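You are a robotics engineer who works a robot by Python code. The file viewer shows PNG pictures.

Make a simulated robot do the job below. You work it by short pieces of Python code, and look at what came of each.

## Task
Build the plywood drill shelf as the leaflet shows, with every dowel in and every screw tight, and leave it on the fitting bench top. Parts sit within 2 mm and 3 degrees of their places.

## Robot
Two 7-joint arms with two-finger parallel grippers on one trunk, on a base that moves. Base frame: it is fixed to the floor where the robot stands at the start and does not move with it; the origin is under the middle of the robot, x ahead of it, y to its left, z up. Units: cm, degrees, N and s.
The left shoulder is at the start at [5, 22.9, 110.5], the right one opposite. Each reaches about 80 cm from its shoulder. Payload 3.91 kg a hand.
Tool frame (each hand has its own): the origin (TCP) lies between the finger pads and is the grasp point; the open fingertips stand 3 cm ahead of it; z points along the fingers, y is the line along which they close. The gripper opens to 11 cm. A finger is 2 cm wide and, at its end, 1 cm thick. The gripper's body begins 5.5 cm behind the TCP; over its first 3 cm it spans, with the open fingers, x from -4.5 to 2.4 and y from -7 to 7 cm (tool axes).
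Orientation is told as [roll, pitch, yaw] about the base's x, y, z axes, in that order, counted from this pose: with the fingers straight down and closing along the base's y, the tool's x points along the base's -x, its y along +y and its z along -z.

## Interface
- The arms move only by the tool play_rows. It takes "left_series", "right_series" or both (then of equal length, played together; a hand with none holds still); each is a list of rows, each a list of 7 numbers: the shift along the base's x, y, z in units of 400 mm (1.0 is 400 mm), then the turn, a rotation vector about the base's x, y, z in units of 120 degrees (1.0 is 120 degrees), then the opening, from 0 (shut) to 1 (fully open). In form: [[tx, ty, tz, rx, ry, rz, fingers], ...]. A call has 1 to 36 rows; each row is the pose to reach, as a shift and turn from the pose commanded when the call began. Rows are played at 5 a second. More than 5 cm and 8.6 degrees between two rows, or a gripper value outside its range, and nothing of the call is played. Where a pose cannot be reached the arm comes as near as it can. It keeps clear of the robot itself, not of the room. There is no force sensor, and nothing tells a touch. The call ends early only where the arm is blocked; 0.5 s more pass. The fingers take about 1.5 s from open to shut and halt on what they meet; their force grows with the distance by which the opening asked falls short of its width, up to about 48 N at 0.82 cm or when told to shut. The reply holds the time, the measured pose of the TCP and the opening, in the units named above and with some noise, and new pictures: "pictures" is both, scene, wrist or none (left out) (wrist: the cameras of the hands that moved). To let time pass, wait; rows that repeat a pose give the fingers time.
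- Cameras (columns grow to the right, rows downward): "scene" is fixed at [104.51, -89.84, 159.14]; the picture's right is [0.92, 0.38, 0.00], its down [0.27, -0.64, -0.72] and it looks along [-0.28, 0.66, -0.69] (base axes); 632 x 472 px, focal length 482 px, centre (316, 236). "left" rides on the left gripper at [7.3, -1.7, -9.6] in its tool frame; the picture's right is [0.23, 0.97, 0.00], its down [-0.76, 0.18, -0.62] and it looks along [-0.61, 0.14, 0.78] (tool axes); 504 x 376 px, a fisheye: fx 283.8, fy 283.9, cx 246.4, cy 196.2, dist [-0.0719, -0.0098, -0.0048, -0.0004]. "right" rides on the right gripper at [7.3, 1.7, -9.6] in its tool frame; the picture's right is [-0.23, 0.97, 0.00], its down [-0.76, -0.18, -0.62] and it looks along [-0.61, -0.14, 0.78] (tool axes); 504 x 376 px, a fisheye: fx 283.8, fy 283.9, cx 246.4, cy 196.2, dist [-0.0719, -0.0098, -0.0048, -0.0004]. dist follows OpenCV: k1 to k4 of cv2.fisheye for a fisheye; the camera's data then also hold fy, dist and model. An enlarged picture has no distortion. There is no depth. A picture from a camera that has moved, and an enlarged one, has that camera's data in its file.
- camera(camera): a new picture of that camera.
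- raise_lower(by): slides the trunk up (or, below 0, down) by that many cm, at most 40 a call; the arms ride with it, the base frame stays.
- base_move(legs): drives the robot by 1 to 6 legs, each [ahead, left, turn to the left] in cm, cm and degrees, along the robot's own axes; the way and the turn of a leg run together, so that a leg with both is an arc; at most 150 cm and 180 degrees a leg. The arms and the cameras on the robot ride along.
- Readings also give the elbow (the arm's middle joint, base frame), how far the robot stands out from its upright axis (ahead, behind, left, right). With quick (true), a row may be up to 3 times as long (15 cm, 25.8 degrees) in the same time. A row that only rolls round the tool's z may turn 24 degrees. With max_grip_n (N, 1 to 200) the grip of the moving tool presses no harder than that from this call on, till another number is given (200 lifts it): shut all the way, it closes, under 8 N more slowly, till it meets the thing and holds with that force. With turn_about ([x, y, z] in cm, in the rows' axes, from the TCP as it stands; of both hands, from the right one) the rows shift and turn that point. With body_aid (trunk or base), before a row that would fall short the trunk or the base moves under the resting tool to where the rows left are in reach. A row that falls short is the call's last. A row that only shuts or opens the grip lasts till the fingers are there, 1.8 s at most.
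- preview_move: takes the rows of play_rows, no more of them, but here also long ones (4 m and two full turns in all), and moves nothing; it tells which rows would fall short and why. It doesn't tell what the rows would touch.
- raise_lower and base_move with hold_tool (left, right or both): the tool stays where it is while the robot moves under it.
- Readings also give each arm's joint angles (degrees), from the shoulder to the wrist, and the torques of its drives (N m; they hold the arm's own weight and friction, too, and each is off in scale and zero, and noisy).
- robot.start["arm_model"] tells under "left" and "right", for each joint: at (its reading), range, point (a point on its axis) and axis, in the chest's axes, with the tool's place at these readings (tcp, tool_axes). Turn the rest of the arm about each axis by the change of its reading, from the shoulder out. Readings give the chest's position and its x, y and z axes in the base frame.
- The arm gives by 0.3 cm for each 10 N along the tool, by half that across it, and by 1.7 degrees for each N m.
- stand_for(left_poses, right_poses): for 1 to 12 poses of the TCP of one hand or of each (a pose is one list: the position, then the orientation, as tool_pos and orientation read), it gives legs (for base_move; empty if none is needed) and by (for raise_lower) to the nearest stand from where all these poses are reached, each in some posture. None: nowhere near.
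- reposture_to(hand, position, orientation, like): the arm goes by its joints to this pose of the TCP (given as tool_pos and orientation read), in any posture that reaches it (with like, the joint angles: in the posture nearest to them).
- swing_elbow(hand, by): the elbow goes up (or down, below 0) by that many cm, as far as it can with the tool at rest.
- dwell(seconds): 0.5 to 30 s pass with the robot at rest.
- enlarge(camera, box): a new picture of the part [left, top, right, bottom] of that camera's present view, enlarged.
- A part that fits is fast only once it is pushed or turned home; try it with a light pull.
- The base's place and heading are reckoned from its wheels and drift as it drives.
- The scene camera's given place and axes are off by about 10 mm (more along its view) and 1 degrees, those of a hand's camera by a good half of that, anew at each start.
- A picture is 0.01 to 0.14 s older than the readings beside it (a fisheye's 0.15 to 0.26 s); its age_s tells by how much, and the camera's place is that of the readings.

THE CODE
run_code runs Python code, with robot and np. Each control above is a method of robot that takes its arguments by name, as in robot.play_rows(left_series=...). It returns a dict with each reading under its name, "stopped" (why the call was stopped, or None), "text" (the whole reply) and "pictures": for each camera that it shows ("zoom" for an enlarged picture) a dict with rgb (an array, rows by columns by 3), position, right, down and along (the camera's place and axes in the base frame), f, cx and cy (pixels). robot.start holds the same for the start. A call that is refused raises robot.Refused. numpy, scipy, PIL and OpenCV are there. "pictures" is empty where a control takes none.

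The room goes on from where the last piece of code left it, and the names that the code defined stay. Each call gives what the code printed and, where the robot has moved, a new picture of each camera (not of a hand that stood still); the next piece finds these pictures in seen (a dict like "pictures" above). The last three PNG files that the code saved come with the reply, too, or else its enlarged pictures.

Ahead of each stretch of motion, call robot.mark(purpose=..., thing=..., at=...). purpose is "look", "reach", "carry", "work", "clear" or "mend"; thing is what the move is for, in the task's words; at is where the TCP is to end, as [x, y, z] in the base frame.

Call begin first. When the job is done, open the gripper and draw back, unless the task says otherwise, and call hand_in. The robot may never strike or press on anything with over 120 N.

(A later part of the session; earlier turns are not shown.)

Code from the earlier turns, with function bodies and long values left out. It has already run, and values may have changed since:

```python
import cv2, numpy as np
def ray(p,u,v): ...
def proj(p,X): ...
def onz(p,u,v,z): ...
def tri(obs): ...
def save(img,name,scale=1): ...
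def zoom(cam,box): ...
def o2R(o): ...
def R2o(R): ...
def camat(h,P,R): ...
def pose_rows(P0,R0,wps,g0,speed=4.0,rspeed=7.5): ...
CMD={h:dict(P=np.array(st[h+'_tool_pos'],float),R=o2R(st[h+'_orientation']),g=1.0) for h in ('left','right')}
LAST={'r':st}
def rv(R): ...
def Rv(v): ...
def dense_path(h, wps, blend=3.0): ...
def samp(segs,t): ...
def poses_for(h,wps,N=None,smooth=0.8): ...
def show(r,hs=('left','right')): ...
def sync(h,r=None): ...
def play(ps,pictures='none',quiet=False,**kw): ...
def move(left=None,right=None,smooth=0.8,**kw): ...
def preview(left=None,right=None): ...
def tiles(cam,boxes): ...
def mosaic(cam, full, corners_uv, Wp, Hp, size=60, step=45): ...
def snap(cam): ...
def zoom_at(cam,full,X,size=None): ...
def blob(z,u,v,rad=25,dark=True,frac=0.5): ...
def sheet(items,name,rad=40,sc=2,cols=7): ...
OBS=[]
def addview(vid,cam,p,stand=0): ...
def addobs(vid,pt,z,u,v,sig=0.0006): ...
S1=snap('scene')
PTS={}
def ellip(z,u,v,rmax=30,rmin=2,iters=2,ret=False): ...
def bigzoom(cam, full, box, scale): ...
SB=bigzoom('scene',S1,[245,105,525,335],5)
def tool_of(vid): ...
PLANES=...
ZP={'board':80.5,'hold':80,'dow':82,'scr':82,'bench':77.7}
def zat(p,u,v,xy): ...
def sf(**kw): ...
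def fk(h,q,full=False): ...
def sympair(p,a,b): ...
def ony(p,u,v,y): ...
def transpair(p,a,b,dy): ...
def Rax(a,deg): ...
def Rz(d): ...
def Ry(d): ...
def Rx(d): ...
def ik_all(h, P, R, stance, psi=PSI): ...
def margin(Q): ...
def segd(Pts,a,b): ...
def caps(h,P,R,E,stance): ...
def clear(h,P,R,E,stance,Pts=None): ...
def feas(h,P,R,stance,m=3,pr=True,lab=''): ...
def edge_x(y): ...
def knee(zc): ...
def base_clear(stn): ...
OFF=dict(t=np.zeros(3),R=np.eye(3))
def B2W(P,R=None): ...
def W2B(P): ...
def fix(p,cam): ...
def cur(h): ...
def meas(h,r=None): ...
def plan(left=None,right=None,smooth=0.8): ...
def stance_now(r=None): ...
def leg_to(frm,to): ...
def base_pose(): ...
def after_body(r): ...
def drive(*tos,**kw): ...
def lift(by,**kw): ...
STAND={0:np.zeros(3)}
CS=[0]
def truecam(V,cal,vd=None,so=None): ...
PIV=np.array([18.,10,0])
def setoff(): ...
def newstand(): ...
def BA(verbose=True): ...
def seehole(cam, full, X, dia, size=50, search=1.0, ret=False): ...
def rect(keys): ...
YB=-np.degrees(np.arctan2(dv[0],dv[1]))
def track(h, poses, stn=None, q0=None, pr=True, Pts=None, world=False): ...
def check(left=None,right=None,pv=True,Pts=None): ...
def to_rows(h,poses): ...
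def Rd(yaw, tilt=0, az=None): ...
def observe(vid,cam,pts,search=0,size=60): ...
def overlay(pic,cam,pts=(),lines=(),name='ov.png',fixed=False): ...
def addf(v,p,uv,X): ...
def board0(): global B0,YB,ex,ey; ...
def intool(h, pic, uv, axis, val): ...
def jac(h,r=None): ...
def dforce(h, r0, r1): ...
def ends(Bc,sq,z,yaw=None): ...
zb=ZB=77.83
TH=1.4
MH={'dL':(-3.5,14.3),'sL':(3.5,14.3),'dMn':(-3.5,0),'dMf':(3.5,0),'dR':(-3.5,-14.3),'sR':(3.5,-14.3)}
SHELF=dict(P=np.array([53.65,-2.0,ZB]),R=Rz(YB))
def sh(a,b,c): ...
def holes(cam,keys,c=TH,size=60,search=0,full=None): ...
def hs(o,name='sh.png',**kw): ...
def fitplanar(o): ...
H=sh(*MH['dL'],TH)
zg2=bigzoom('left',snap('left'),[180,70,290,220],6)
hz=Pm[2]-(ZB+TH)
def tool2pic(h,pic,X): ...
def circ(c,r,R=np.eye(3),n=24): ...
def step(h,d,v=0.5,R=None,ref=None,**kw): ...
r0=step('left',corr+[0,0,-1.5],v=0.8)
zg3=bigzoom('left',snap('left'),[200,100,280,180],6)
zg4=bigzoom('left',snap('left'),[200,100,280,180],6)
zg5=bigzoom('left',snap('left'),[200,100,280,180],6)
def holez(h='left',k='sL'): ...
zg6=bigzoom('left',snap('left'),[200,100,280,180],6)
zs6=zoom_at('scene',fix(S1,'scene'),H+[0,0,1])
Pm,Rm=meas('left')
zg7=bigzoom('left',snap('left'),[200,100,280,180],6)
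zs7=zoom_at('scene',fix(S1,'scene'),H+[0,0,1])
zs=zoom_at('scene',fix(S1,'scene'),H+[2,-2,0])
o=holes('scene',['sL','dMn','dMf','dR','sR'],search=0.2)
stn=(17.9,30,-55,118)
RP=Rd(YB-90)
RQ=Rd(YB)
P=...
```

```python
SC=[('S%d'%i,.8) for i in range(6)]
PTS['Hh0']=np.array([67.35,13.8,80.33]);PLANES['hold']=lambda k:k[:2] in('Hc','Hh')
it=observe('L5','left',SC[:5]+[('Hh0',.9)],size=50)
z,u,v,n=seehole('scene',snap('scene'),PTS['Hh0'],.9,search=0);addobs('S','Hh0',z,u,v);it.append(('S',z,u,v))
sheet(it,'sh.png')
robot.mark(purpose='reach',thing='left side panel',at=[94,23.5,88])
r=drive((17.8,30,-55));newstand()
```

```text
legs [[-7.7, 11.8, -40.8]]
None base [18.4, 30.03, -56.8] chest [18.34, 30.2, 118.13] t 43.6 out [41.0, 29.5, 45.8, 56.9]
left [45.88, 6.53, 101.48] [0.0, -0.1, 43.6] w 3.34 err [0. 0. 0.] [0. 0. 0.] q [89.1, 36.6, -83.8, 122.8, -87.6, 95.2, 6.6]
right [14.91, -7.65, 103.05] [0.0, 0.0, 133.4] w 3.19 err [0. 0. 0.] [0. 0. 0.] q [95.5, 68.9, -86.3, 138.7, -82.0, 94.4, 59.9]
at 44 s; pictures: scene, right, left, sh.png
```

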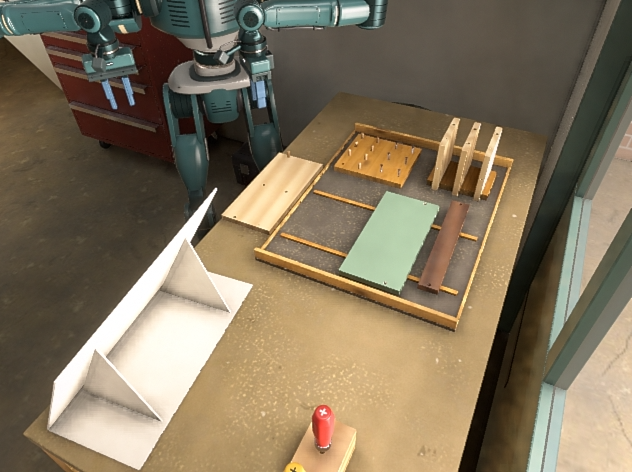

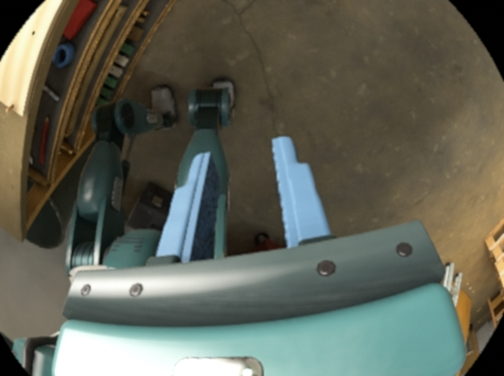

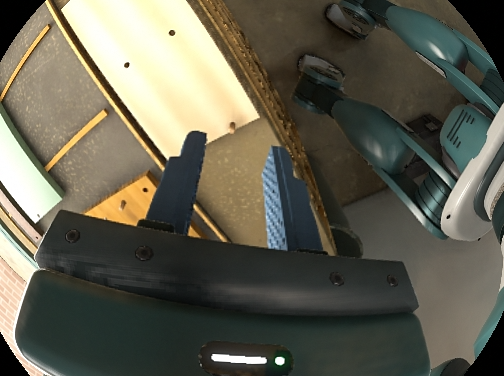

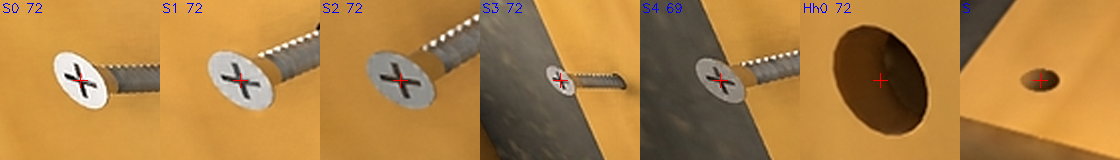

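```python
def seepts(cam,pts,search=0.5,size=55):
    full=snap(cam);out=[]
    for k,X,dia in pts:
        X=np.array(X,float)
        try:
            z,u,v,n=seehole(cam,full,X,dia,size=size,search=search);zf=fix(z,cam)
            out.append(dict(k=k,z=z,zf=zf,u=u,v=v,n=n,W=X,X=onz(zf,u,v,X[2]),cam=cam));print(cam,k,n,out[-1]['X'],'d',out[-1]['X']-X)
        except Exception as e: print(cam,k,'fail')
    return out
def localize(o,nmin=55,rot=True):
    o=[a for a in o if a['n']>=nmin];M=np.array([a['X'][:2] for a in o]);X=np.array([a['W'][:2] for a in o]);m=M-M.mean(0);x=X-X.mean(0)
    th=np.degrees(np.arctan2((m[:,0]*x[:,1]-m[:,1]*x[:,0]).sum(),(m*x).sum())) if rot else 0.;R=Rz(th);t=np.r_[X.mean(0)-R[:2,:2]@M.mean(0),0]
    Rn=R@OFF['R'];tn=R@OFF['t']+t;so=tn-PIV+Rn@PIV;STAND[CS[0]]=np.array([so[0],so[1],rv(Rn)[2]]);setoff()
    print('stand',STAND[CS[0]],'dth',round(th,2),'res',np.abs(M@R[:2,:2].T+t[:2]-X).max().round(3))
o=seepts('left',[('dMn',sh(*MH['dMn'],TH),.8),('dMf',sh(*MH['dMf'],TH),.8),('Hh0',PTS['Hh0'],.9)],search=0.8);hs(o);localize(o)
def repose(h,P,R,like=None,psi=None):
    Rb=OFF['R'].T@R;Pb=W2B(P)
    kw=dict(like=[float(a) for a in like]) if like is not None else {}
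    r=robot.reposture_to(hand=h,position=[float(a) for a in Pb],orientation=[float(a) for a in R2o(Rb)],**kw);LAST['r']=r
    CMD[h]['P']=Pb;CMD[h]['R']=Rb;show(r,[h]);print('t',r['time']);return r
print(stance_now())
Ph=PTS['P1d']+[0,0,6.5]
Q,E,ps=ik_all('left',Ph,RP,stance_now(),np.array([-90.]));q=[a for a in Q if margin(a)>0 and a[5]<0][0];print(q)
q0=np.array(LAST['r']['left_joint angles']);C=np.array(stance_now())
for s in np.linspace(0,1,9):
    P,R=fk('left',q0+(q-q0)*s);print((Rz(C[2])@P+[C[0],C[1],C[3]]).round(0),end=' ')
```

```text
left dMn 72 [49.71 -2.36 79.23] d [-0.38 -0.88  0.  ]
left dMf 72 [56.69 -2.91 79.23] d [-0.39 -0.99  0.  ]
left Hh0 fail
stand [0.21 0.16 1.59] dth 0.92 res 0.003
(np.float64(17.992055033498065), np.float64(30.364682155014847), np.float64(-55.20814341465689), np.float64(118.12999999999998))
[ 90.56  64.53 -90.39  51.78  90.12 -90.24 -51.21]
[ 46.   7. 102.] [ 42.   4. 104.] [ 43.  -4. 111.] [ 53. -11. 118.] [ 70. -14. 121.] [ 87.  -9. 117.] [ 98.   2. 110.] [ 99.  15. 102.] [94. 24. 99.]
at 44 s; pictures: sh.png
```

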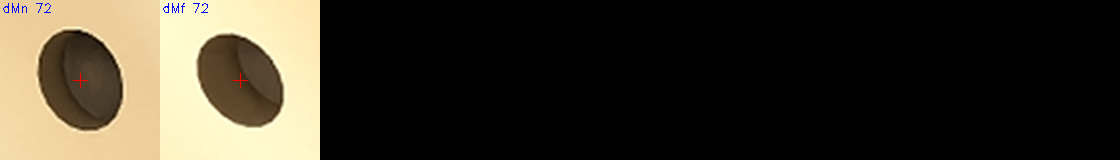

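```python
Ph=PTS['P1d']+[0,0,9]
try:
    r=repose('left',Ph,RP,like=q)
    full=snap('left');LB5=bigzoom('left',full,[100,0,380,240],4.5);overlay(LB5,'left',[PTS[k] for k in('P1d','P1s','P2d','HcFL','HcFR','S3','S4','S5')],name='lb.png')
except robot.Refused as e: print(e)
```

```text
left [94.13, 21.26, 101.97] [-0.2, 0.1, -95.5] w 3.34 err [-0.05 -0.06  0.07] [ 0.12  0.19 -0.24] q [93.2, 64.0, -88.6, 51.0, 88.5, -94.4, -51.6]
t 49.2
at 49 s; pictures: scene, left, lb.png
```

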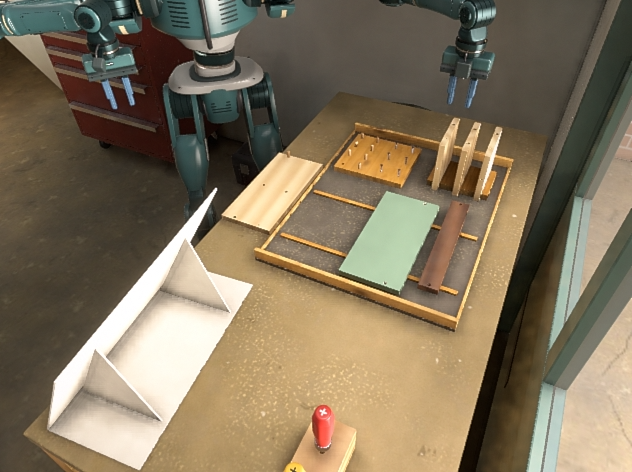

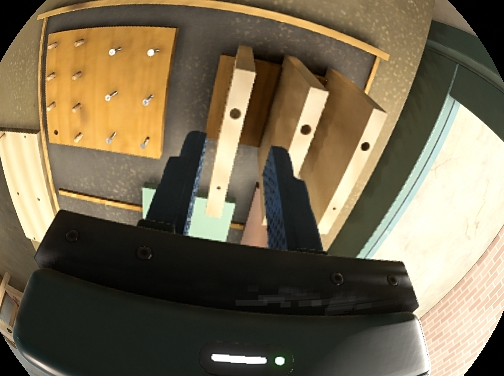

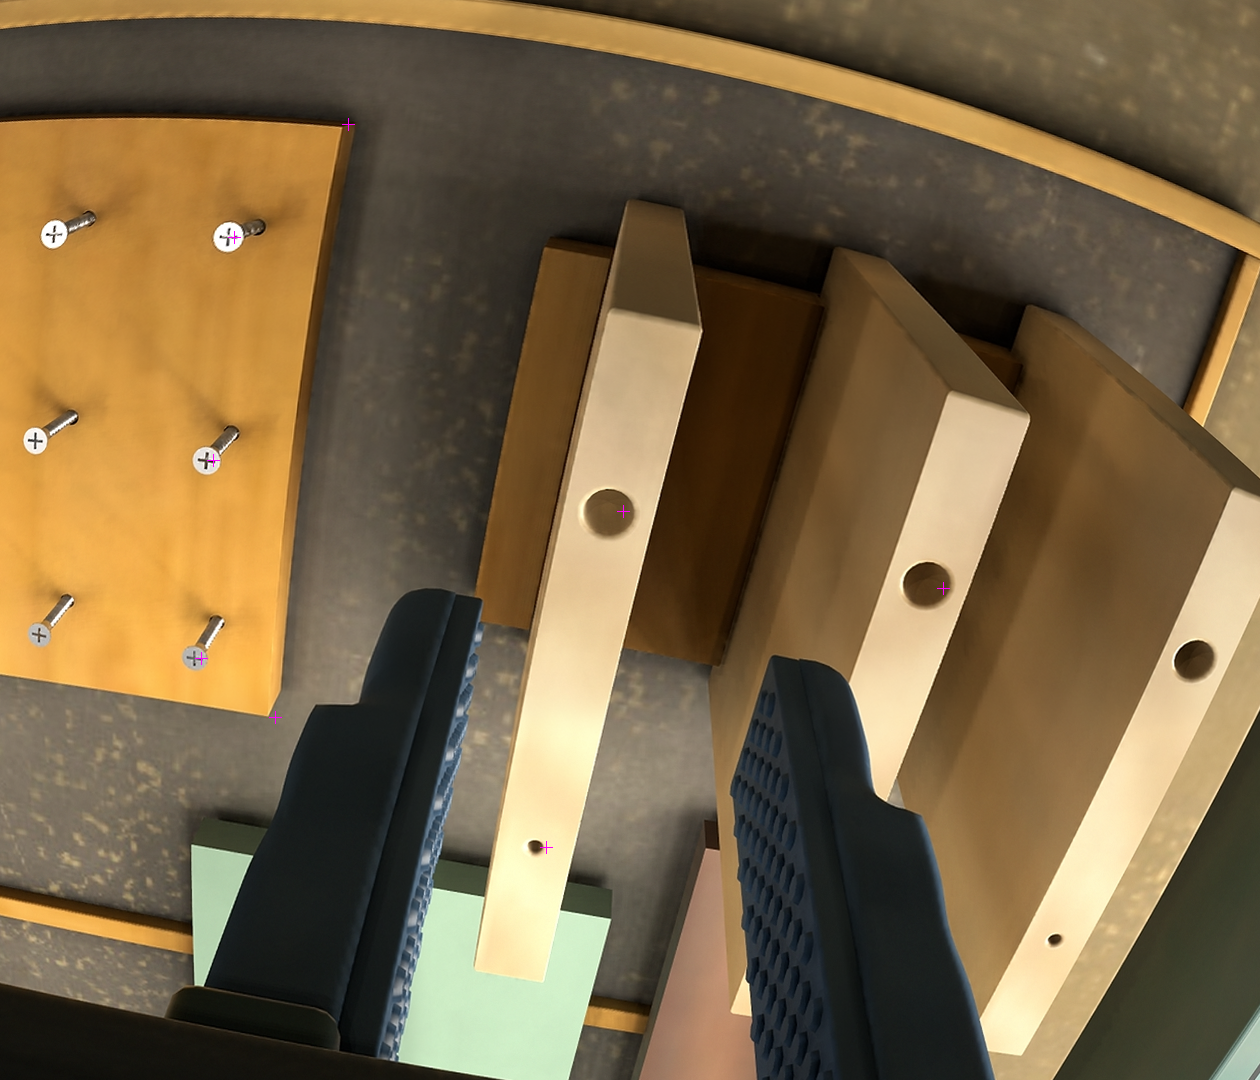

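```python
addview('L6','left',full,CS[0]);it=[]
for k,uv,rm in [('P1d',(607,512),40),('P1s',(534,847),16),('P2d',(927,584),38),('P3d',(1194,660),34),('P3s',(1055,939),14),('S5',(228,237),24),('S4',(207,460),24),('S3',(194,657),22),('S2',(54,234),22),('S1',(35,440),22),('S0',(39,634),20)]:
    u,v=ellip(LB5,*uv,rm);addobs('L6',k,LB5,u,v);it.append((k,LB5,u,v))
for k,uv in dict(HcFL=(341,126),HcFR=(268,715),TcNL=(191,844),TcFL=(611,919)).items(): addobs('L6',k,LB5,*uv,sig=0.001)
PTS.update(P3d=np.array([105.1,22.96,92.9]),P3s=np.array([104.67,16,92.9]))
for k,uv,rm in [('P1d',(1043,98),14),('P2d',(1150,121),14),('P3d',(1260,145),14),('P1s',(1005,166),7),('P3s',(1230,217),7)]:
    try: u,v=ellip(SB,*uv,rm,1);addobs('S',k,SB,u,v);it.append((k,SB,u,v))
    except: addobs('S',k,SB,*uv)
PLANES['ptop']=lambda k:k in('P1d','P1s','P2d','P3d','P3s');ZP['ptop']=92.9
so_old=STAND[CS[0]].copy();BA();print(so_old)
sheet(it,'sh.png',cols=8)
q5=fix(LB5,'left');Pm,Rm=meas('left')
for k in('P1d','P1s','P2d','P3d','P3s'): print(k,PTS[k])
d=onz(q5,*it[0][2:],ZP['ptop']);s=onz(q5,*it[1][2:],ZP['ptop']);print(d,s,np.linalg.norm(d-s),np.degrees(np.arctan2(*(d-s)[:2])))
c=[onz(q5,*uv,ZP['ptop']) for uv in [(610,308),(702,327),(545,981),(475,972)]];print(c,np.linalg.norm(c[0]-c[1]),np.linalg.norm(c[1]-c[2]),zat(q5,626,200,c[0]),zat(q5,684,208,c[1]))
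```

```text
scene [-0.05 -0.63 -1.37 -0.49 -1.04  0.92] sd [0.27 0.17 0.18 0.08 0.11 0.07]
left [ 0.56  0.23 -0.82 -0.28 -0.02  0.47] sd [0.03 0.03 0.05 0.07 0.09 0.07]
right [ 0.02 -0.01 -0.76  0.29  0.02  0.11] sd [0.04 0.04 0.06 0.1  0.07 0.07]
{'board': np.float64(80.88), 'hold': np.float64(80.32), 'dow': np.float64(81.94), 'scr': np.float64(82.49), 'bench': np.float64(77.84), 'ptop': np.float64(92.9)} cost 65 733 stand [ 0.44 -0.01  1.75]
{'R2': [0.05, 0.04, 0.01, 0.03, -0.04, 0.02], 'L3': [0.01, -0.07, -0.0, -0.01, -0.01, 0.0], 'R3': [0.0, -0.04, 0.02, 0.02, 0.0, -0.01], 'L4': [-0.03, -0.02, -0.05, -0.01, 0.02, -0.01], 'L5': [0.01, -0.0, 0.04, 0.01, -0.03, -0.01], 'L6': [0.0, 0.0, 0.01, 0.0, -0.01, 0.0]}
[('L6', 'S3', 4.2)]
[0.66 0.79 1.7  1.29 0.98 0.76 0.97 0.52 0.29 1.11 2.18 2.16 1.14 1.06 1.62 1.26 1.55]
[0.21 0.16 1.59]
P1d [94.02 23.58 92.9 ]
P1s [93.57 16.59 92.9 ]
P2d [99.49 23.21 92.9 ]
P3d [104.97  22.86  92.9 ]
P3s [104.51  15.89  92.9 ]
[94.01 23.58 92.9 ] [93.57 16.61 92.9 ] 6.98356262206004 3.6764223125592888
[array([93.53, 27.06, 92.9 ]), array([94.96, 26.97, 92.9 ]), array([94.11, 13.13, 92.9 ]), array([92.64, 13.14, 92.9 ])] 1.4410313238139927 13.865502133616971 [93.46 27.06 79.25] [94.98 26.97 78.51]
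at 49 s; pictures: sh.png
```

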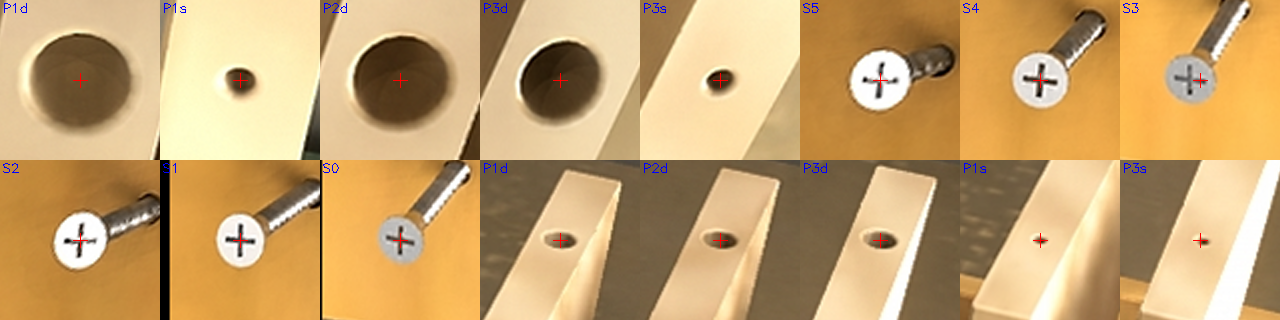

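```python
OBS[:]=[o for o in OBS if (o['v'],o['pt'])!=('L6','S3')]
def grip(h,g,**kw):
    r=robot.play_rows(**{h+'_series':[[0,0,0,0,0,0,float(g)]]},pictures='none',**kw);LAST['r']=r;CMD[h]['g']=g;show(r,[h]);return r
RP=Rd(-3.68-90);Pg=PTS['P1d']+[0,0,-4.8]
r=move([dict(P=PTS['P1d']+[0,0,4],R=RP,v=2.5),dict(P=Pg,v=2.5)],smooth=0.3)
r=grip('left',0);G1=meas('left');r0=r
g0=bigzoom('left',snap('left'),[130,0,360,260],4)
robot.mark(purpose='carry',thing='left side panel',at=W2B(sh(*MH['dL'],TH)+[0,0,9.2]).tolist())
r=step('left',[0,0,5.5],v=1.5,ref=r0,pictures='both')
g1=bigzoom('left',snap('left'),[130,0,360,260],4);save(np.hstack([g0['rgb'],g1['rgb']]),'g.png',0.8)
```

```text
left [94.08, 21.26, 87.88] [-0.3, 0.1, -95.5] w 3.34 err [ 0.12 -0.02 -0.22] [ 0.13  0.29 -0.07] q [74.9, 61.1, -87.3, 46.6, 92.1, -77.5, -53.5]
left [93.98, 21.22, 88.14] [0.0, 0.2, -95.5] w 1.49 err [ 0.02 -0.06  0.04] [ 0.2  -0.02 -0.07] q [75.0, 61.3, -87.3, 47.1, 91.8, -77.5, -53.0]
left cmd [94.02 23.58 93.6 ] meas [94.16 23.61 93.49] err [ 0.14  0.04 -0.11] rot [ 0.2  -0.01 -0.07] w 1.49 F [-1.1 -1.2  3.5]
at 53 s; pictures: scene, left, g.png
```

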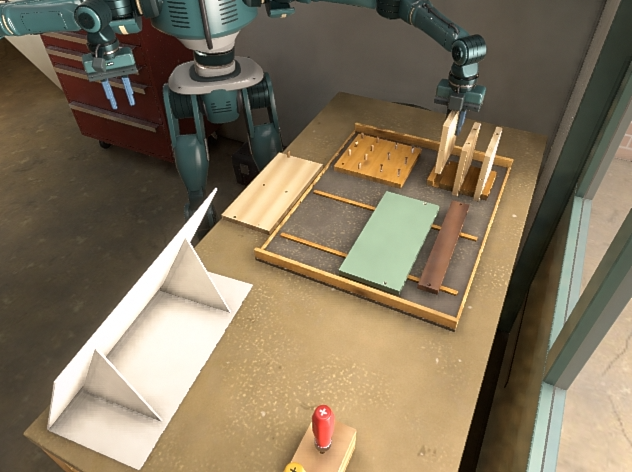

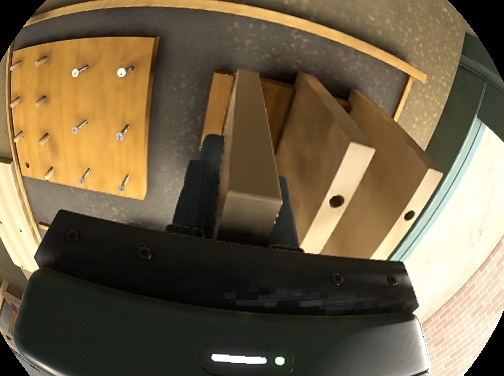

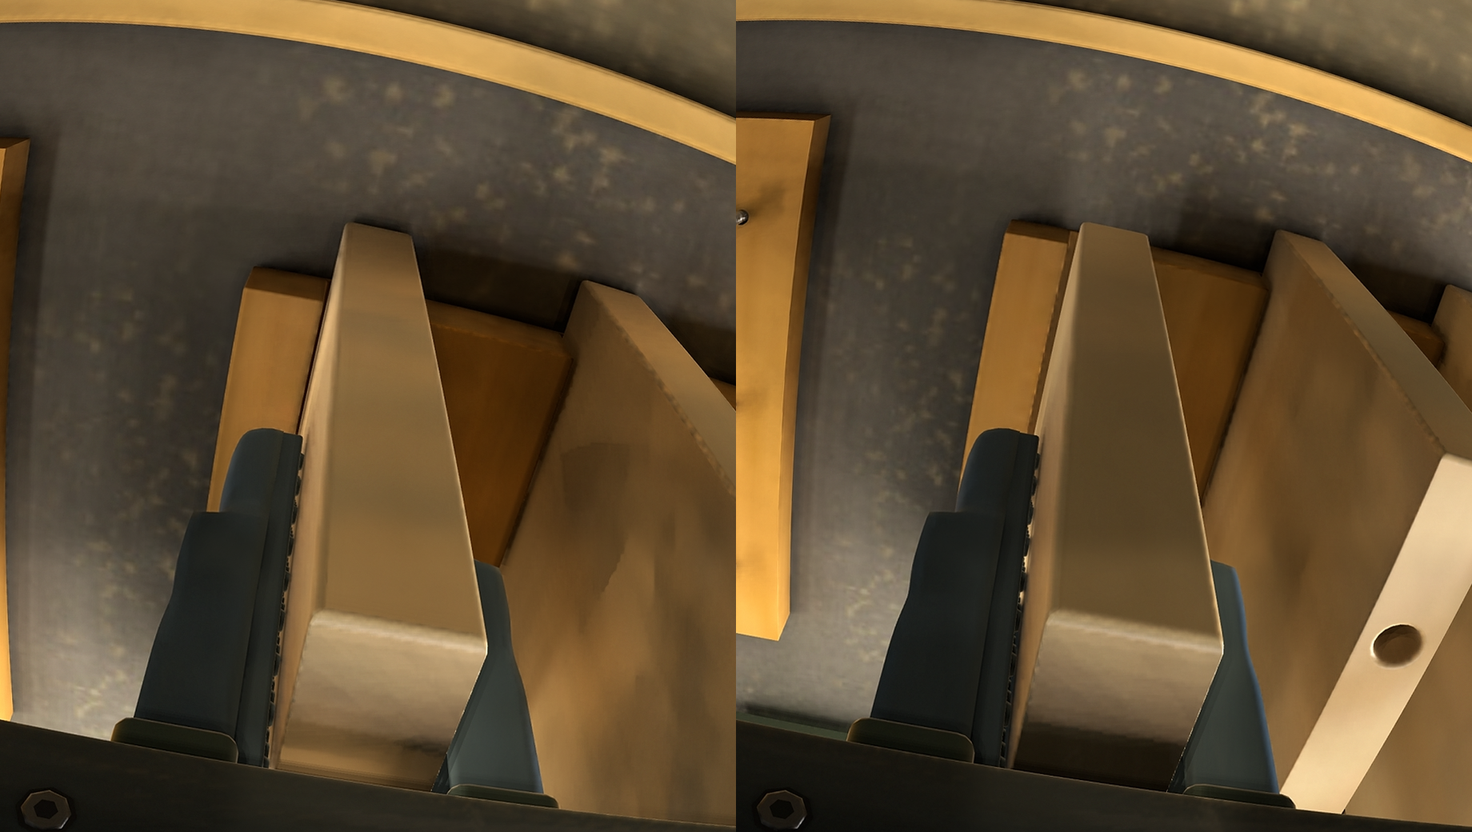

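```python
TH=1.5;MH={'dL':(-3.5,14.25),'sL':(3.5,14.25),'dMn':(-3.5,0),'dMf':(3.5,0),'dR':(-3.5,-14.25),'sR':(3.5,-14.25)}
def holes(cam,keys,c=None,size=60,search=0,full=None):
    c=TH if c is None else c
    o=seepts(cam,[(k,sh(*MH[k],c),0.8 if k[0]=='d' else 0.45) for k in keys],search=search,size=size)
    for a in o: a['M']=np.array([*MH[a['k']],c])
    return o
o=holes('scene',['sL','dMn','dMf','dR','sR'],search=0.2);SHELF['P'],SHELF['R']=fitplanar(o)
for uv in [(348,223),(413,235)]: print('bottom',intool('left',g1,uv,2,9.2))
for uv in [(313,612),(487,643)]: print('top',intool('left',g1,uv,2,-4.8))
print(G1[1].T@(PTS['P1d']-G1[0]))
H=sh(*MH['dL'],TH);YS=rv(SHELF['R'])[2];RQ=Rd(YS)
P,R=cur('left')
w=[dict(P=[78,19,94.5],R=Rd(-65),v=3.5),dict(P=[56,13.5,94.5],R=RQ,v=3.5),dict(P=H+[0,0,9.2+3.3],v=2)]
check(w)
r=move(w,pictures='both')
g2=bigzoom('left',snap('left'),[130,10,330,130],6);save(g2['rgb'],'g.png')
zs=zoom_at('scene',fix(S1,'scene'),H+[3,0,3]);save(zs['rgb'],'g2.png',1.5)
```

```text
scene sL 72 [58.01 12.23 79.33] d [ 0.03 -0.08  0.  ]
scene dMn 72 [50.13 -1.59 79.33] d [ 0.04 -0.11  0.  ]
scene dMf 72 [57.13 -2.03 79.33] d [ 0.05 -0.11  0.  ]
scene dR 72 [ 49.24 -15.83  79.33] d [ 0.05 -0.13  0.  ]
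scene sR 72 [ 56.24 -16.25  79.33] d [ 0.05 -0.11  0.  ]
fit [53.63 -1.81] -3.55 res 0.027
bottom [ 4.07 -2.36  9.2 ]
bottom [ 4.06 -1.22  9.2 ]
top [ 4.43 -1.34 -4.8 ]
top [ 4.43 -0.32 -4.8 ]
[ 0.07 -0.03 -4.76]
left n 18 min margin 14.7 min clear 38.6 max jump 14 end q [83.0, 51.0, -98.0, 129.0, 78.0, -83.0, 131.0] E [ 70.5  35.1 115. ] psi -88.0
every row is in reach
left [50.64, 11.68, 91.85] [-0.2, 0.1, -5.5] w 1.49 err [-0.    0.03  0.02] [-0.19  0.12 -0.2 ] q [75.3, 51.3, -89.4, 129.3, 76.0, -87.3, 129.7]
at 57 s; pictures: scene, left, g.png, g2.png
```

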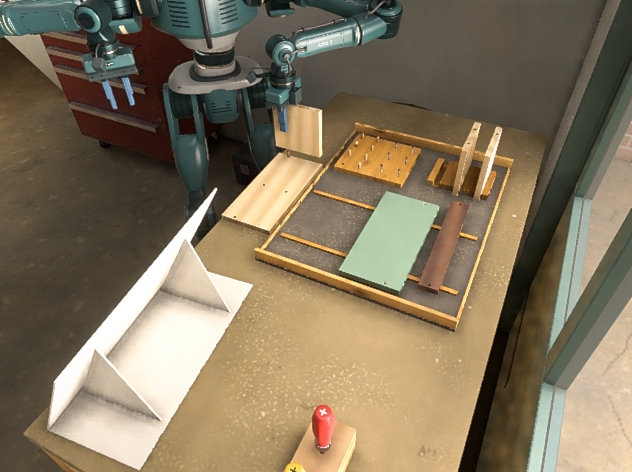

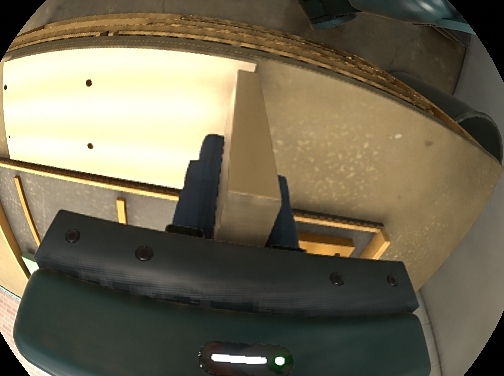

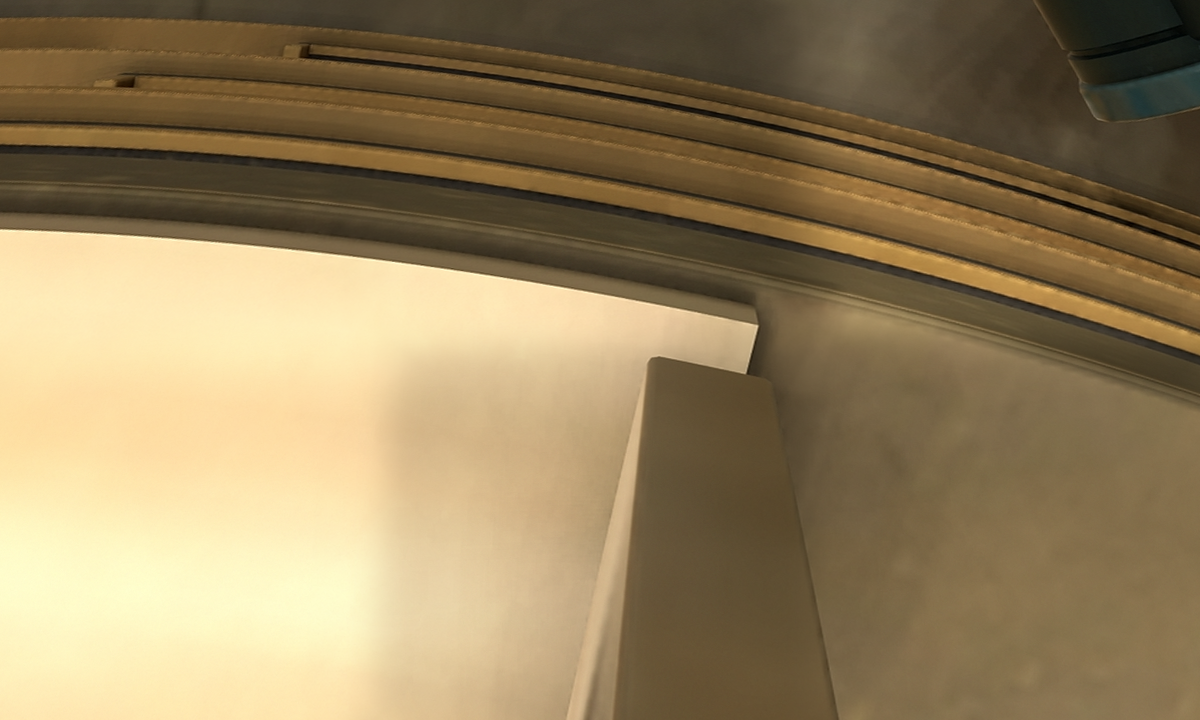

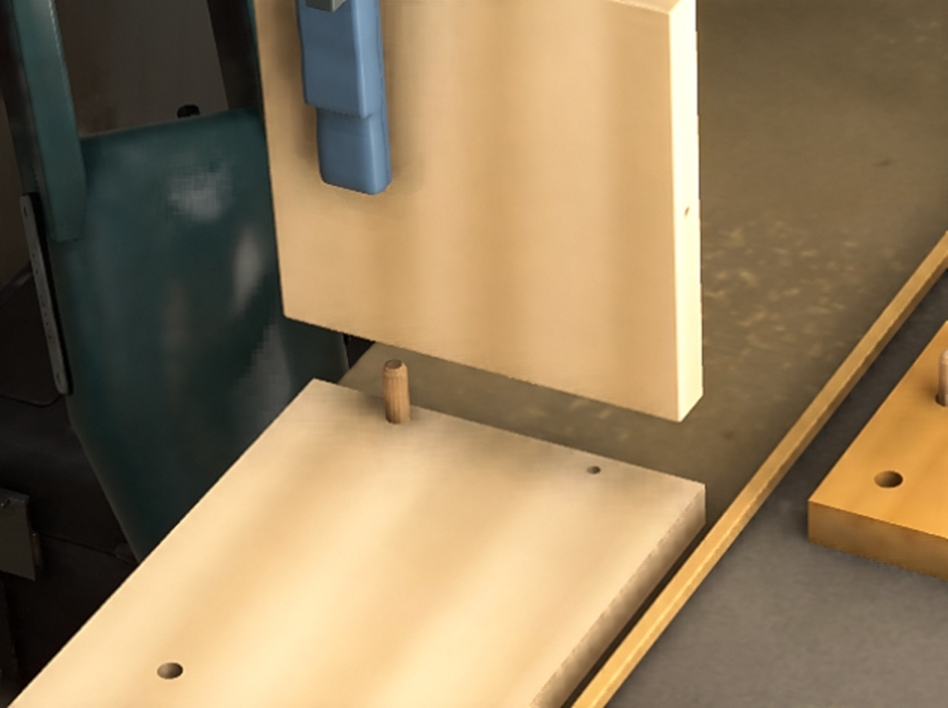

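```python
Pm,Rm=meas('left');hz=Pm[2]-ZB-TH
b=[intool('left',g2,uv,2,9.26) for uv in [(649,355),(772,378)]];print('panel bottom',b)
print('top',[intool('left',g1,np.array(uv)/0.8,2,-4.76) for uv in [(313,612),(487,643)]])
print('board corner',intool('left',g2,(758,324),2,hz),'edge',intool('left',g2,(748,372),2,hz),'front edge',intool('left',g2,(0,229),2,hz),intool('left',g2,(400,262),2,hz))
o=holes('left',['dMn','dMf'],size=50)
for a in o: print(intool('left',a['z'],(a['u'],a['v']),2,hz))
zsf=fix(zs,'scene')
for nm,uv,X in [('front inner',(284,317),(-7,13.5)),('back inner',(679,422),(7,13.5)),('back outer',(702,393),(7,15))]:
    print(nm,SHELF['R'].T@(onz(zsf,uv[0]/1.5,uv[1]/1.5,Pm[2]-9.26)-SHELF['P']),X)
for nm,uv in [('board FL',(314,379)),('board BL',(705,484))]: print(nm,SHELF['R'].T@(onz(zsf,uv[0]/1.5,uv[1]/1.5,ZB+TH)-SHELF['P']))
print('dowel top',SHELF['R'].T@(zat(zsf,396/1.5,363/1.5,H)-SHELF['P']))
```

```text
panel bottom [array([ 3.34, -0.72,  9.26]), array([3.37, 0.75, 9.26])]
top [array([ 3.41, -0.7 , -4.76]), array([ 3.4 ,  0.73, -4.76])]
board corner [ 3.38  0.7  12.52] edge [ 2.66  0.73 12.52] front edge [  3.36 -10.18  12.52] [ 3.37 -4.23 12.52]
left dMn 72 [50.27 -1.62 79.33] d [ 0.14 -0.03  0.  ]
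left dMf 72 [57.26 -2.05 79.33] d [ 0.14 -0.03  0.  ]
[ -0.14 -14.31  12.52]
[ -7.16 -14.3   12.52]
front inner [-6.93 13.51  4.76] (-7, 13.5)
back inner [ 6.92 13.53  4.76] (7, 13.5)
back outer [ 6.9  15.19  4.76] (7, 15)
board FL [-6.95 14.96  1.5 ]
board BL [ 7.04 15.01  1.5 ]
dowel top [-3.42 14.3   3.52]
at 57 s; pictures: 479_zoom.png, 480_zoom.png
```

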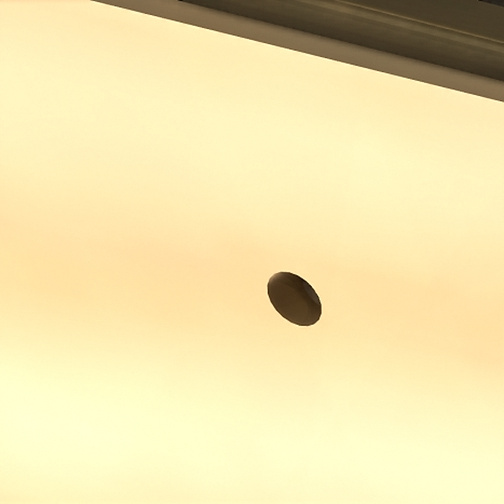

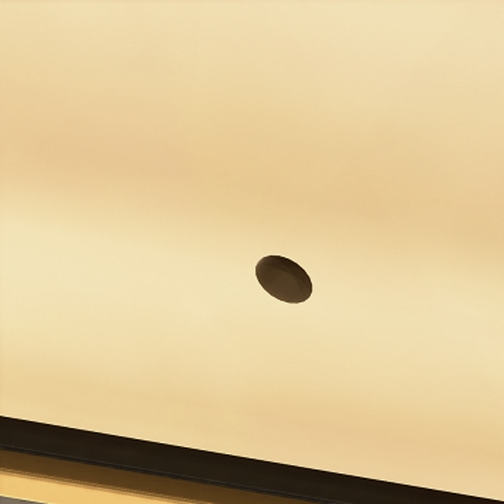

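```python
P,R=cur('left');robot.mark(purpose='work',thing='left side panel',at=W2B(H+[0,0,9.26]).tolist())
r0=step('left',R@np.array([-0.02,-0.06,0])+[0,0,-1.0],v=0.6)
r=step('left',[0,0,-1.2],v=0.35,ref=r0)
Pm,_=meas('left');print('gap',Pm[2]-9.26-ZB-TH)
if Pm[2]-cur('left')[0][2]<0.55:
    r=step('left',[0,0,-1.5],v=0.35,ref=r0);Pm,_=meas('left');print('gap',Pm[2]-9.26-ZB-TH)
g3=bigzoom('left',snap('left'),[190,40,310,240],4);save(g3['rgb'],'g.png')
zs=zoom_at('scene',fix(S1,'scene'),H+[3,0,3]);save(zs['rgb'],'g2.png',1.5)
```

```text
left cmd [51.03 12.57 90.83] meas [51.17 12.58 90.83] err [0.13 0.01 0.  ] rot [-0.19  0.11 -0.2 ] w 1.49 F 
left cmd [51.03 12.57 89.63] meas [50.88 12.73 89.97] err [-0.15  0.16  0.34] rot [-0.09  0.11 -0.2 ] w 1.49 F [-0.5  2.3 -8. ]
gap 1.3799999999999955
left cmd [51.03 12.57 88.13] meas [50.96 12.7  89.25] err [-0.07  0.13  1.12] rot [-0.1   0.01 -0.2 ] w 1.49 F [ -3.1  -1.9 -23.9]
gap 0.6599999999999966
at 61 s; pictures: scene, left, g.png, g2.png
```

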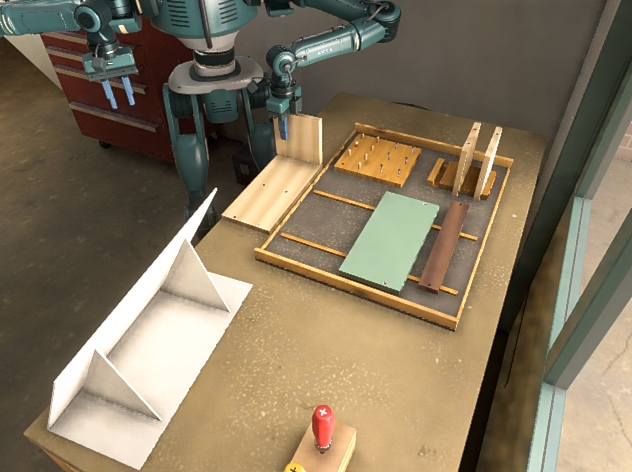

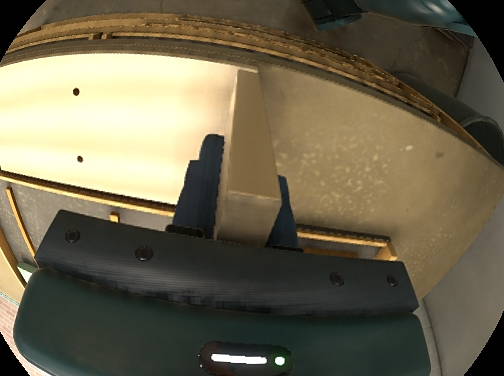

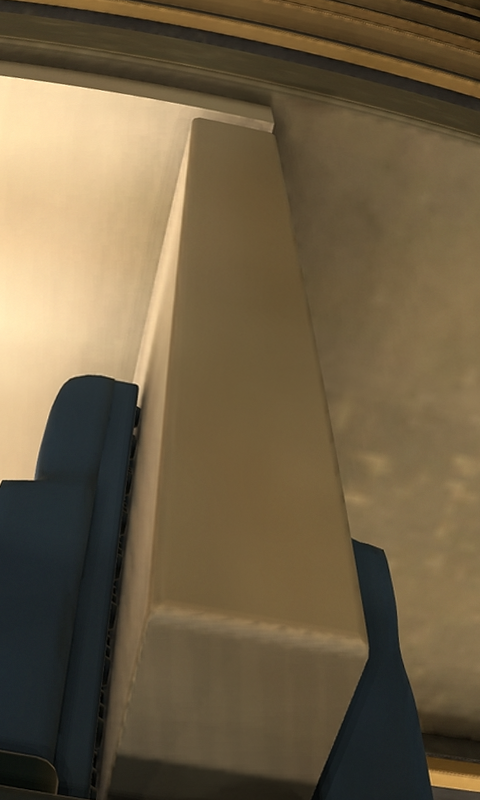

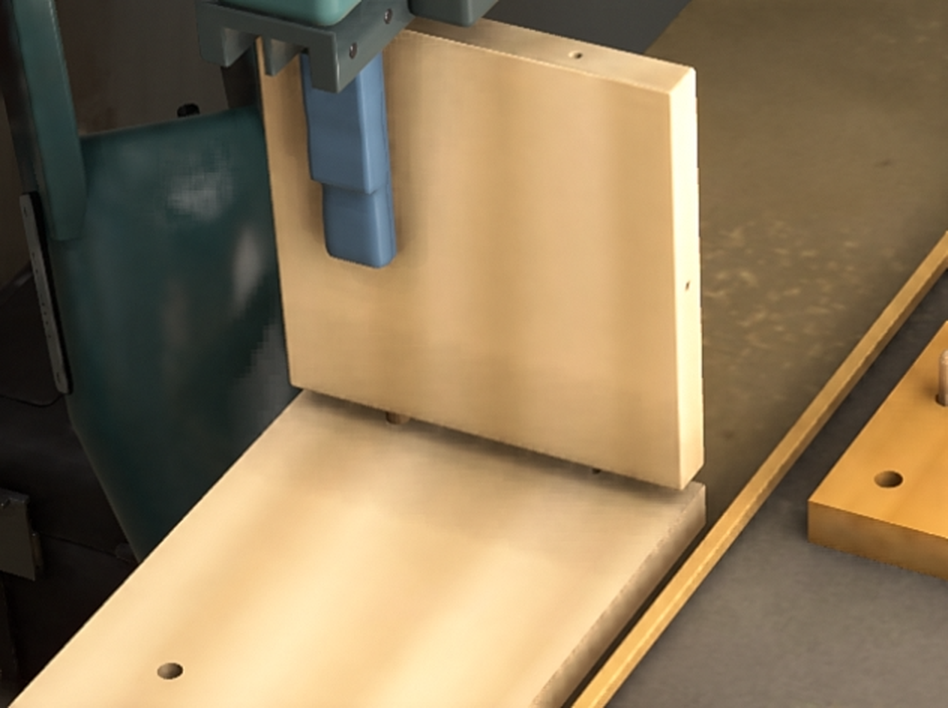

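```python
r=step('left',[0,0,-1.3],v=0.35,ref=r0);Pm,_=meas('left');print('gap',Pm[2]-9.26-ZB-TH)
g4=bigzoom('left',snap('left'),[190,40,310,240],4);save(np.hstack([g3['rgb'],g4['rgb']]),'g.png')
zs=zoom_at('scene',fix(S1,'scene'),H+[3,0,3]);save(zs['rgb'],'g2.png',1.5)
```

```text
left cmd [51.03 12.57 86.83] meas [51.01 12.49 88.24] err [-0.03 -0.08  1.41] rot [ 0.19 -0.21 -0.1 ] w 1.49 F [ -3.6  -3.6 -31.6]
gap -0.3500000000000085
at 62 s; pictures: scene, left, g.png, g2.png
```

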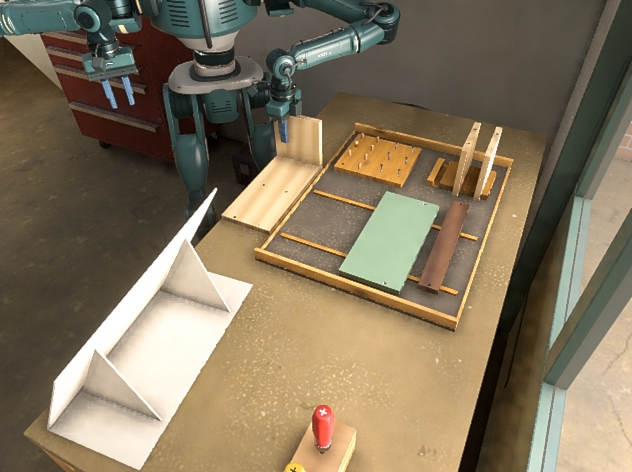

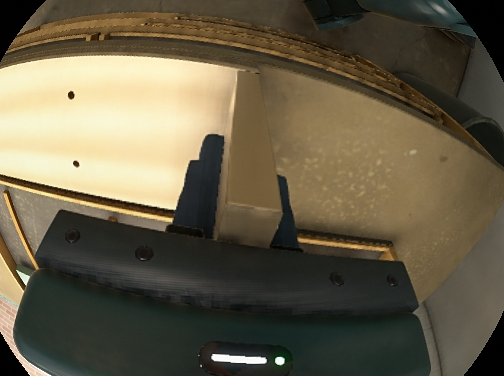

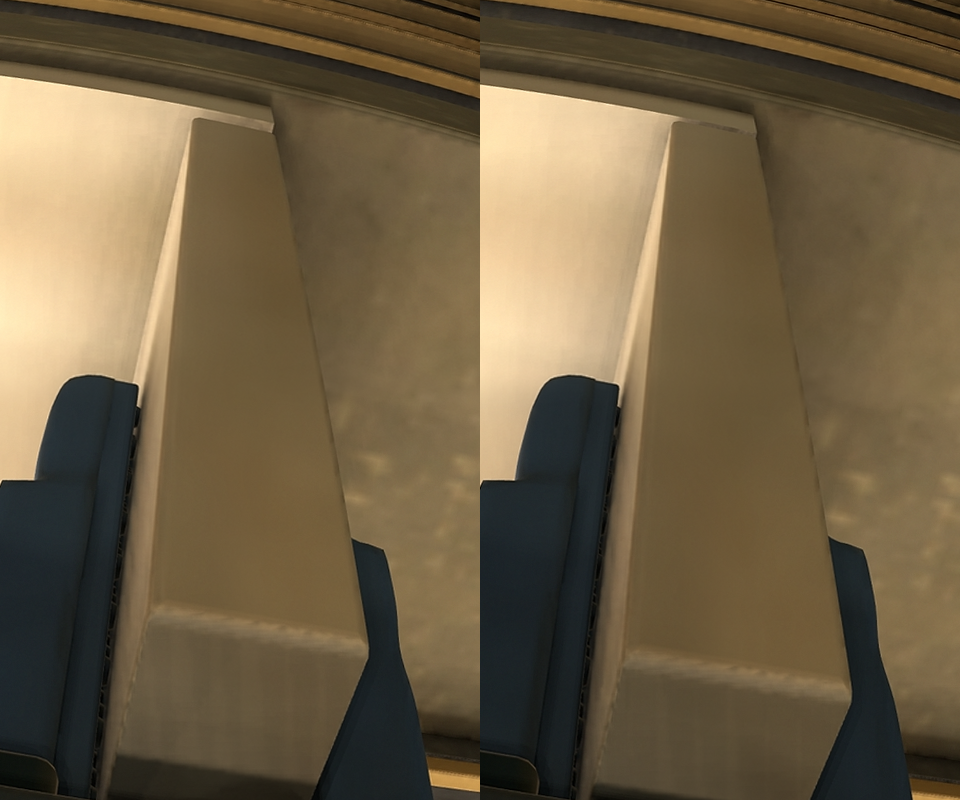

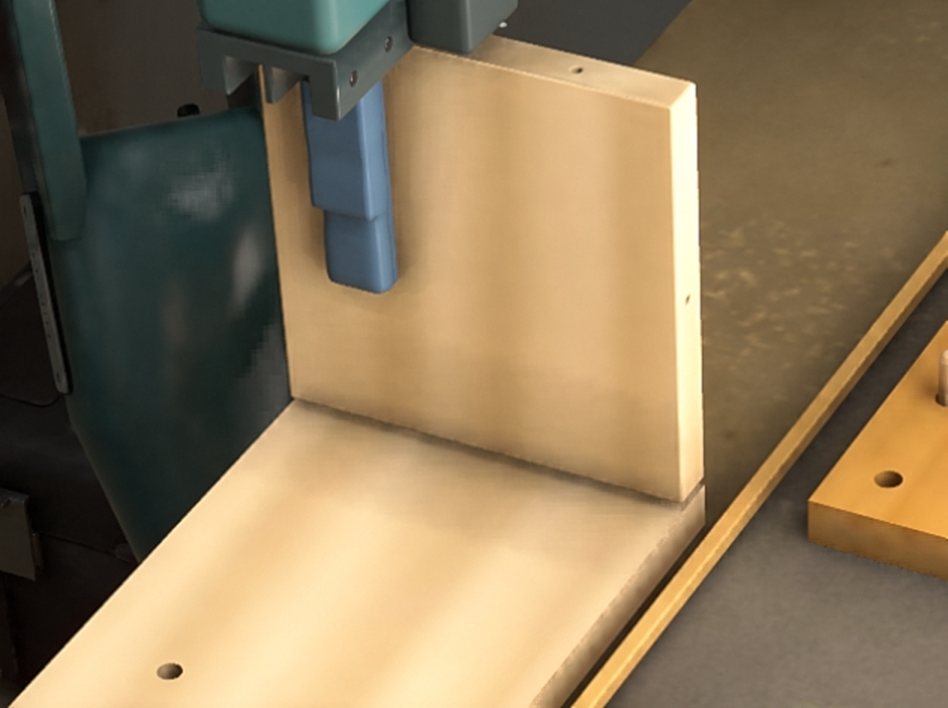

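```python
r=step('left',[0,0,-0.9],v=0.35,ref=r0);Pm,_=meas('left')
g5=bigzoom('left',snap('left'),[190,40,310,240],4);save(np.hstack([g4['rgb'],g5['rgb']]),'g.png')
zs=zoom_at('scene',fix(S1,'scene'),H+[3,0,3]);save(zs['rgb'],'g2.png',1.5)
zsf=fix(zs,'scene');u,v=ellip(zs,*proj(zsf,sh(3.5,14.25,15.5)),7,1);print(SHELF['R'].T@(zat(zsf,u,v,sh(3.5,14.25,0))-SHELF['P']))
```

```text
left cmd [51.03 12.57 85.93] meas [50.84 12.59 87.98] err [-0.19  0.02  2.05] rot [ 0.18 -0.31  0.  ] w 1.47 F [ -4.2  -5.5 -45.4]
[ 3.44 14.22 15.5 ]
at 63 s; pictures: scene, left, g.png, g2.png
```

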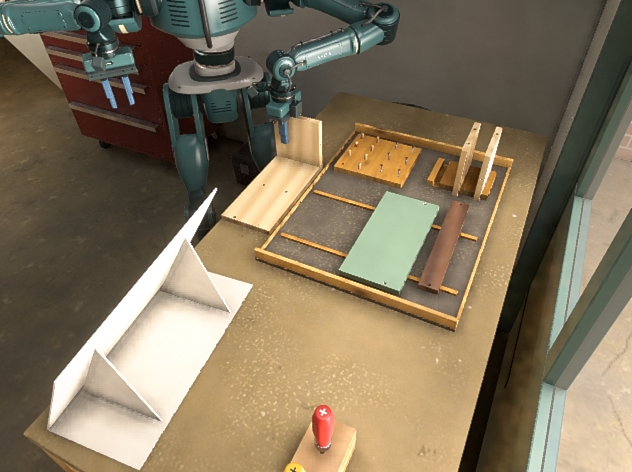

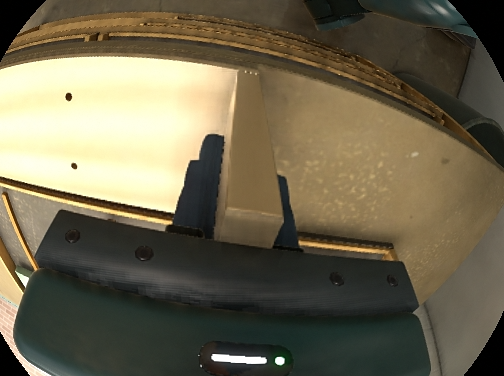

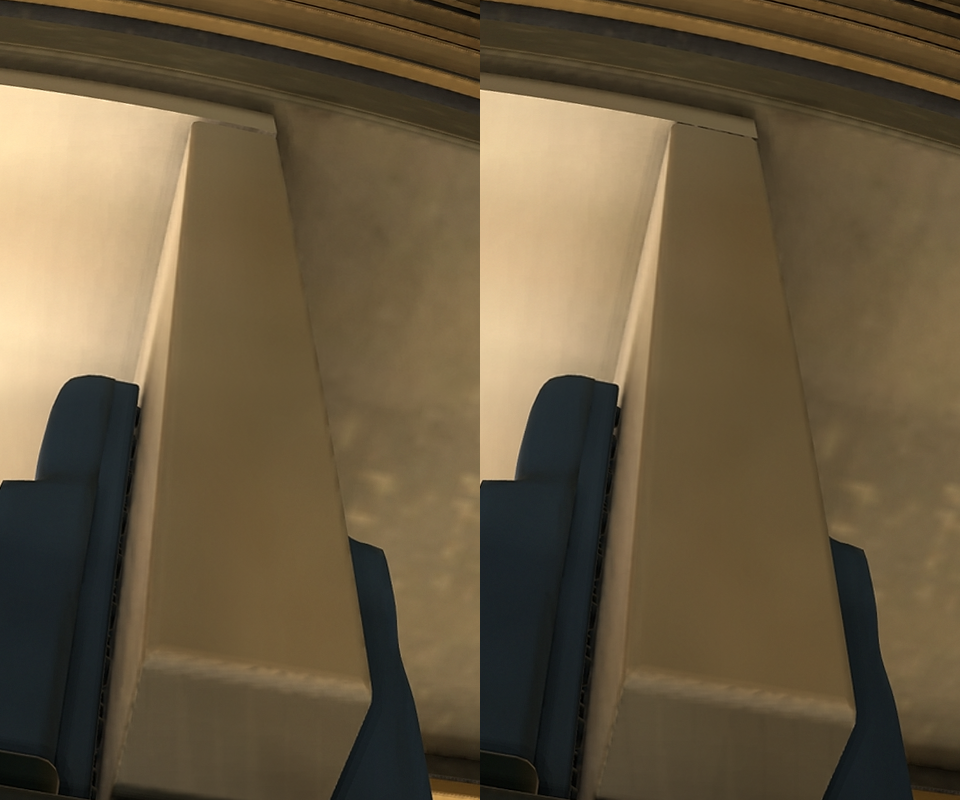

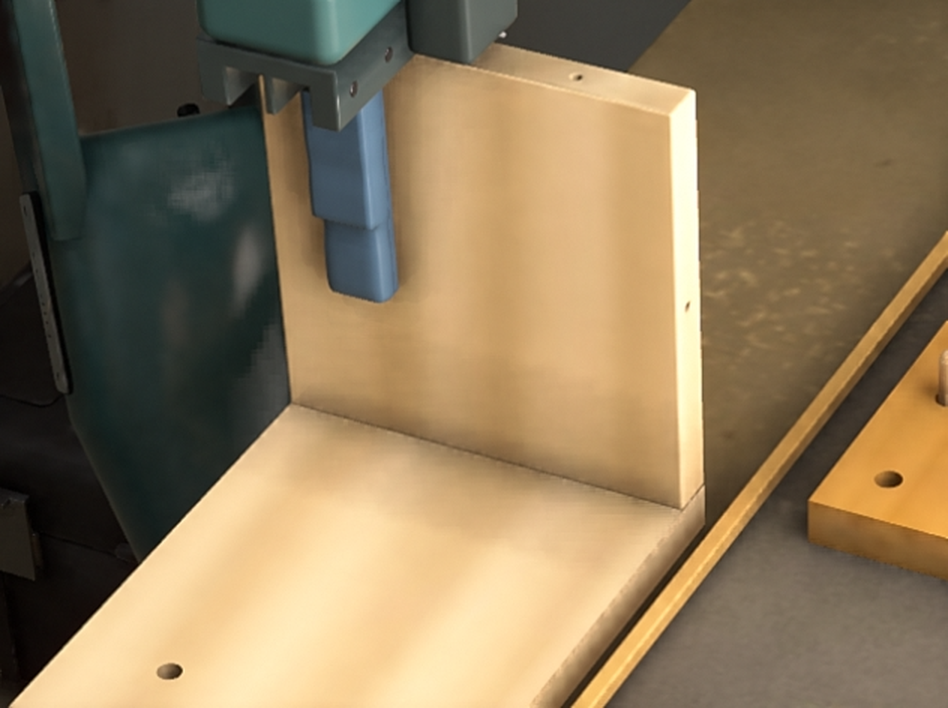

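```python
P,R=cur('left');Z0=87.95
r=step('left',[0,0,Z0+0.7-P[2]],v=0.6,ref=r0)
zs=zoom('scene',[210,100,350,240]);save(zs['rgb'],'g2.png',1.5)
o=holes('scene',['dMn','dMf','dR','sR'],search=0.6)
for a in o: print(a['k'],zat(a['zf'],a['u'],a['v'],a['W'])[2]-a['W'][2])
print(r['left_joint torques'],r0['left_joint torques'])
```

```text
left cmd [51.03 12.57 88.65] meas [51.02 12.66 88.53] err [-0.01  0.09 -0.12] rot [ 0.71  0.16 -0.1 ] w 1.47 F [-2.   1.2  5.6]
scene dMn 72 [49.86 -1.09 79.33] d [-0.27  0.5   0.  ]
scene dMf 72 [56.93 -1.61 79.33] d [-0.19  0.41  0.  ]
scene dR 32 [ 49.59 -17.17  79.33] d [ 0.34 -1.36  0.  ]
scene sR 72 [ 56.12 -16.09  79.33] d [-0.12  0.15  0.  ]
dMn 0.4385687774052798
dMf 0.36585301564419126
dR -1.1432786087179636
sR 0.1770382360218008
[10.54, 0.55, 6.99, 1.62, -0.1, 0.14, -0.05] [8.93, 1.09, 5.8, 0.38, -0.01, 0.14, -0.05]
at 65 s; pictures: scene, left, g2.png
```

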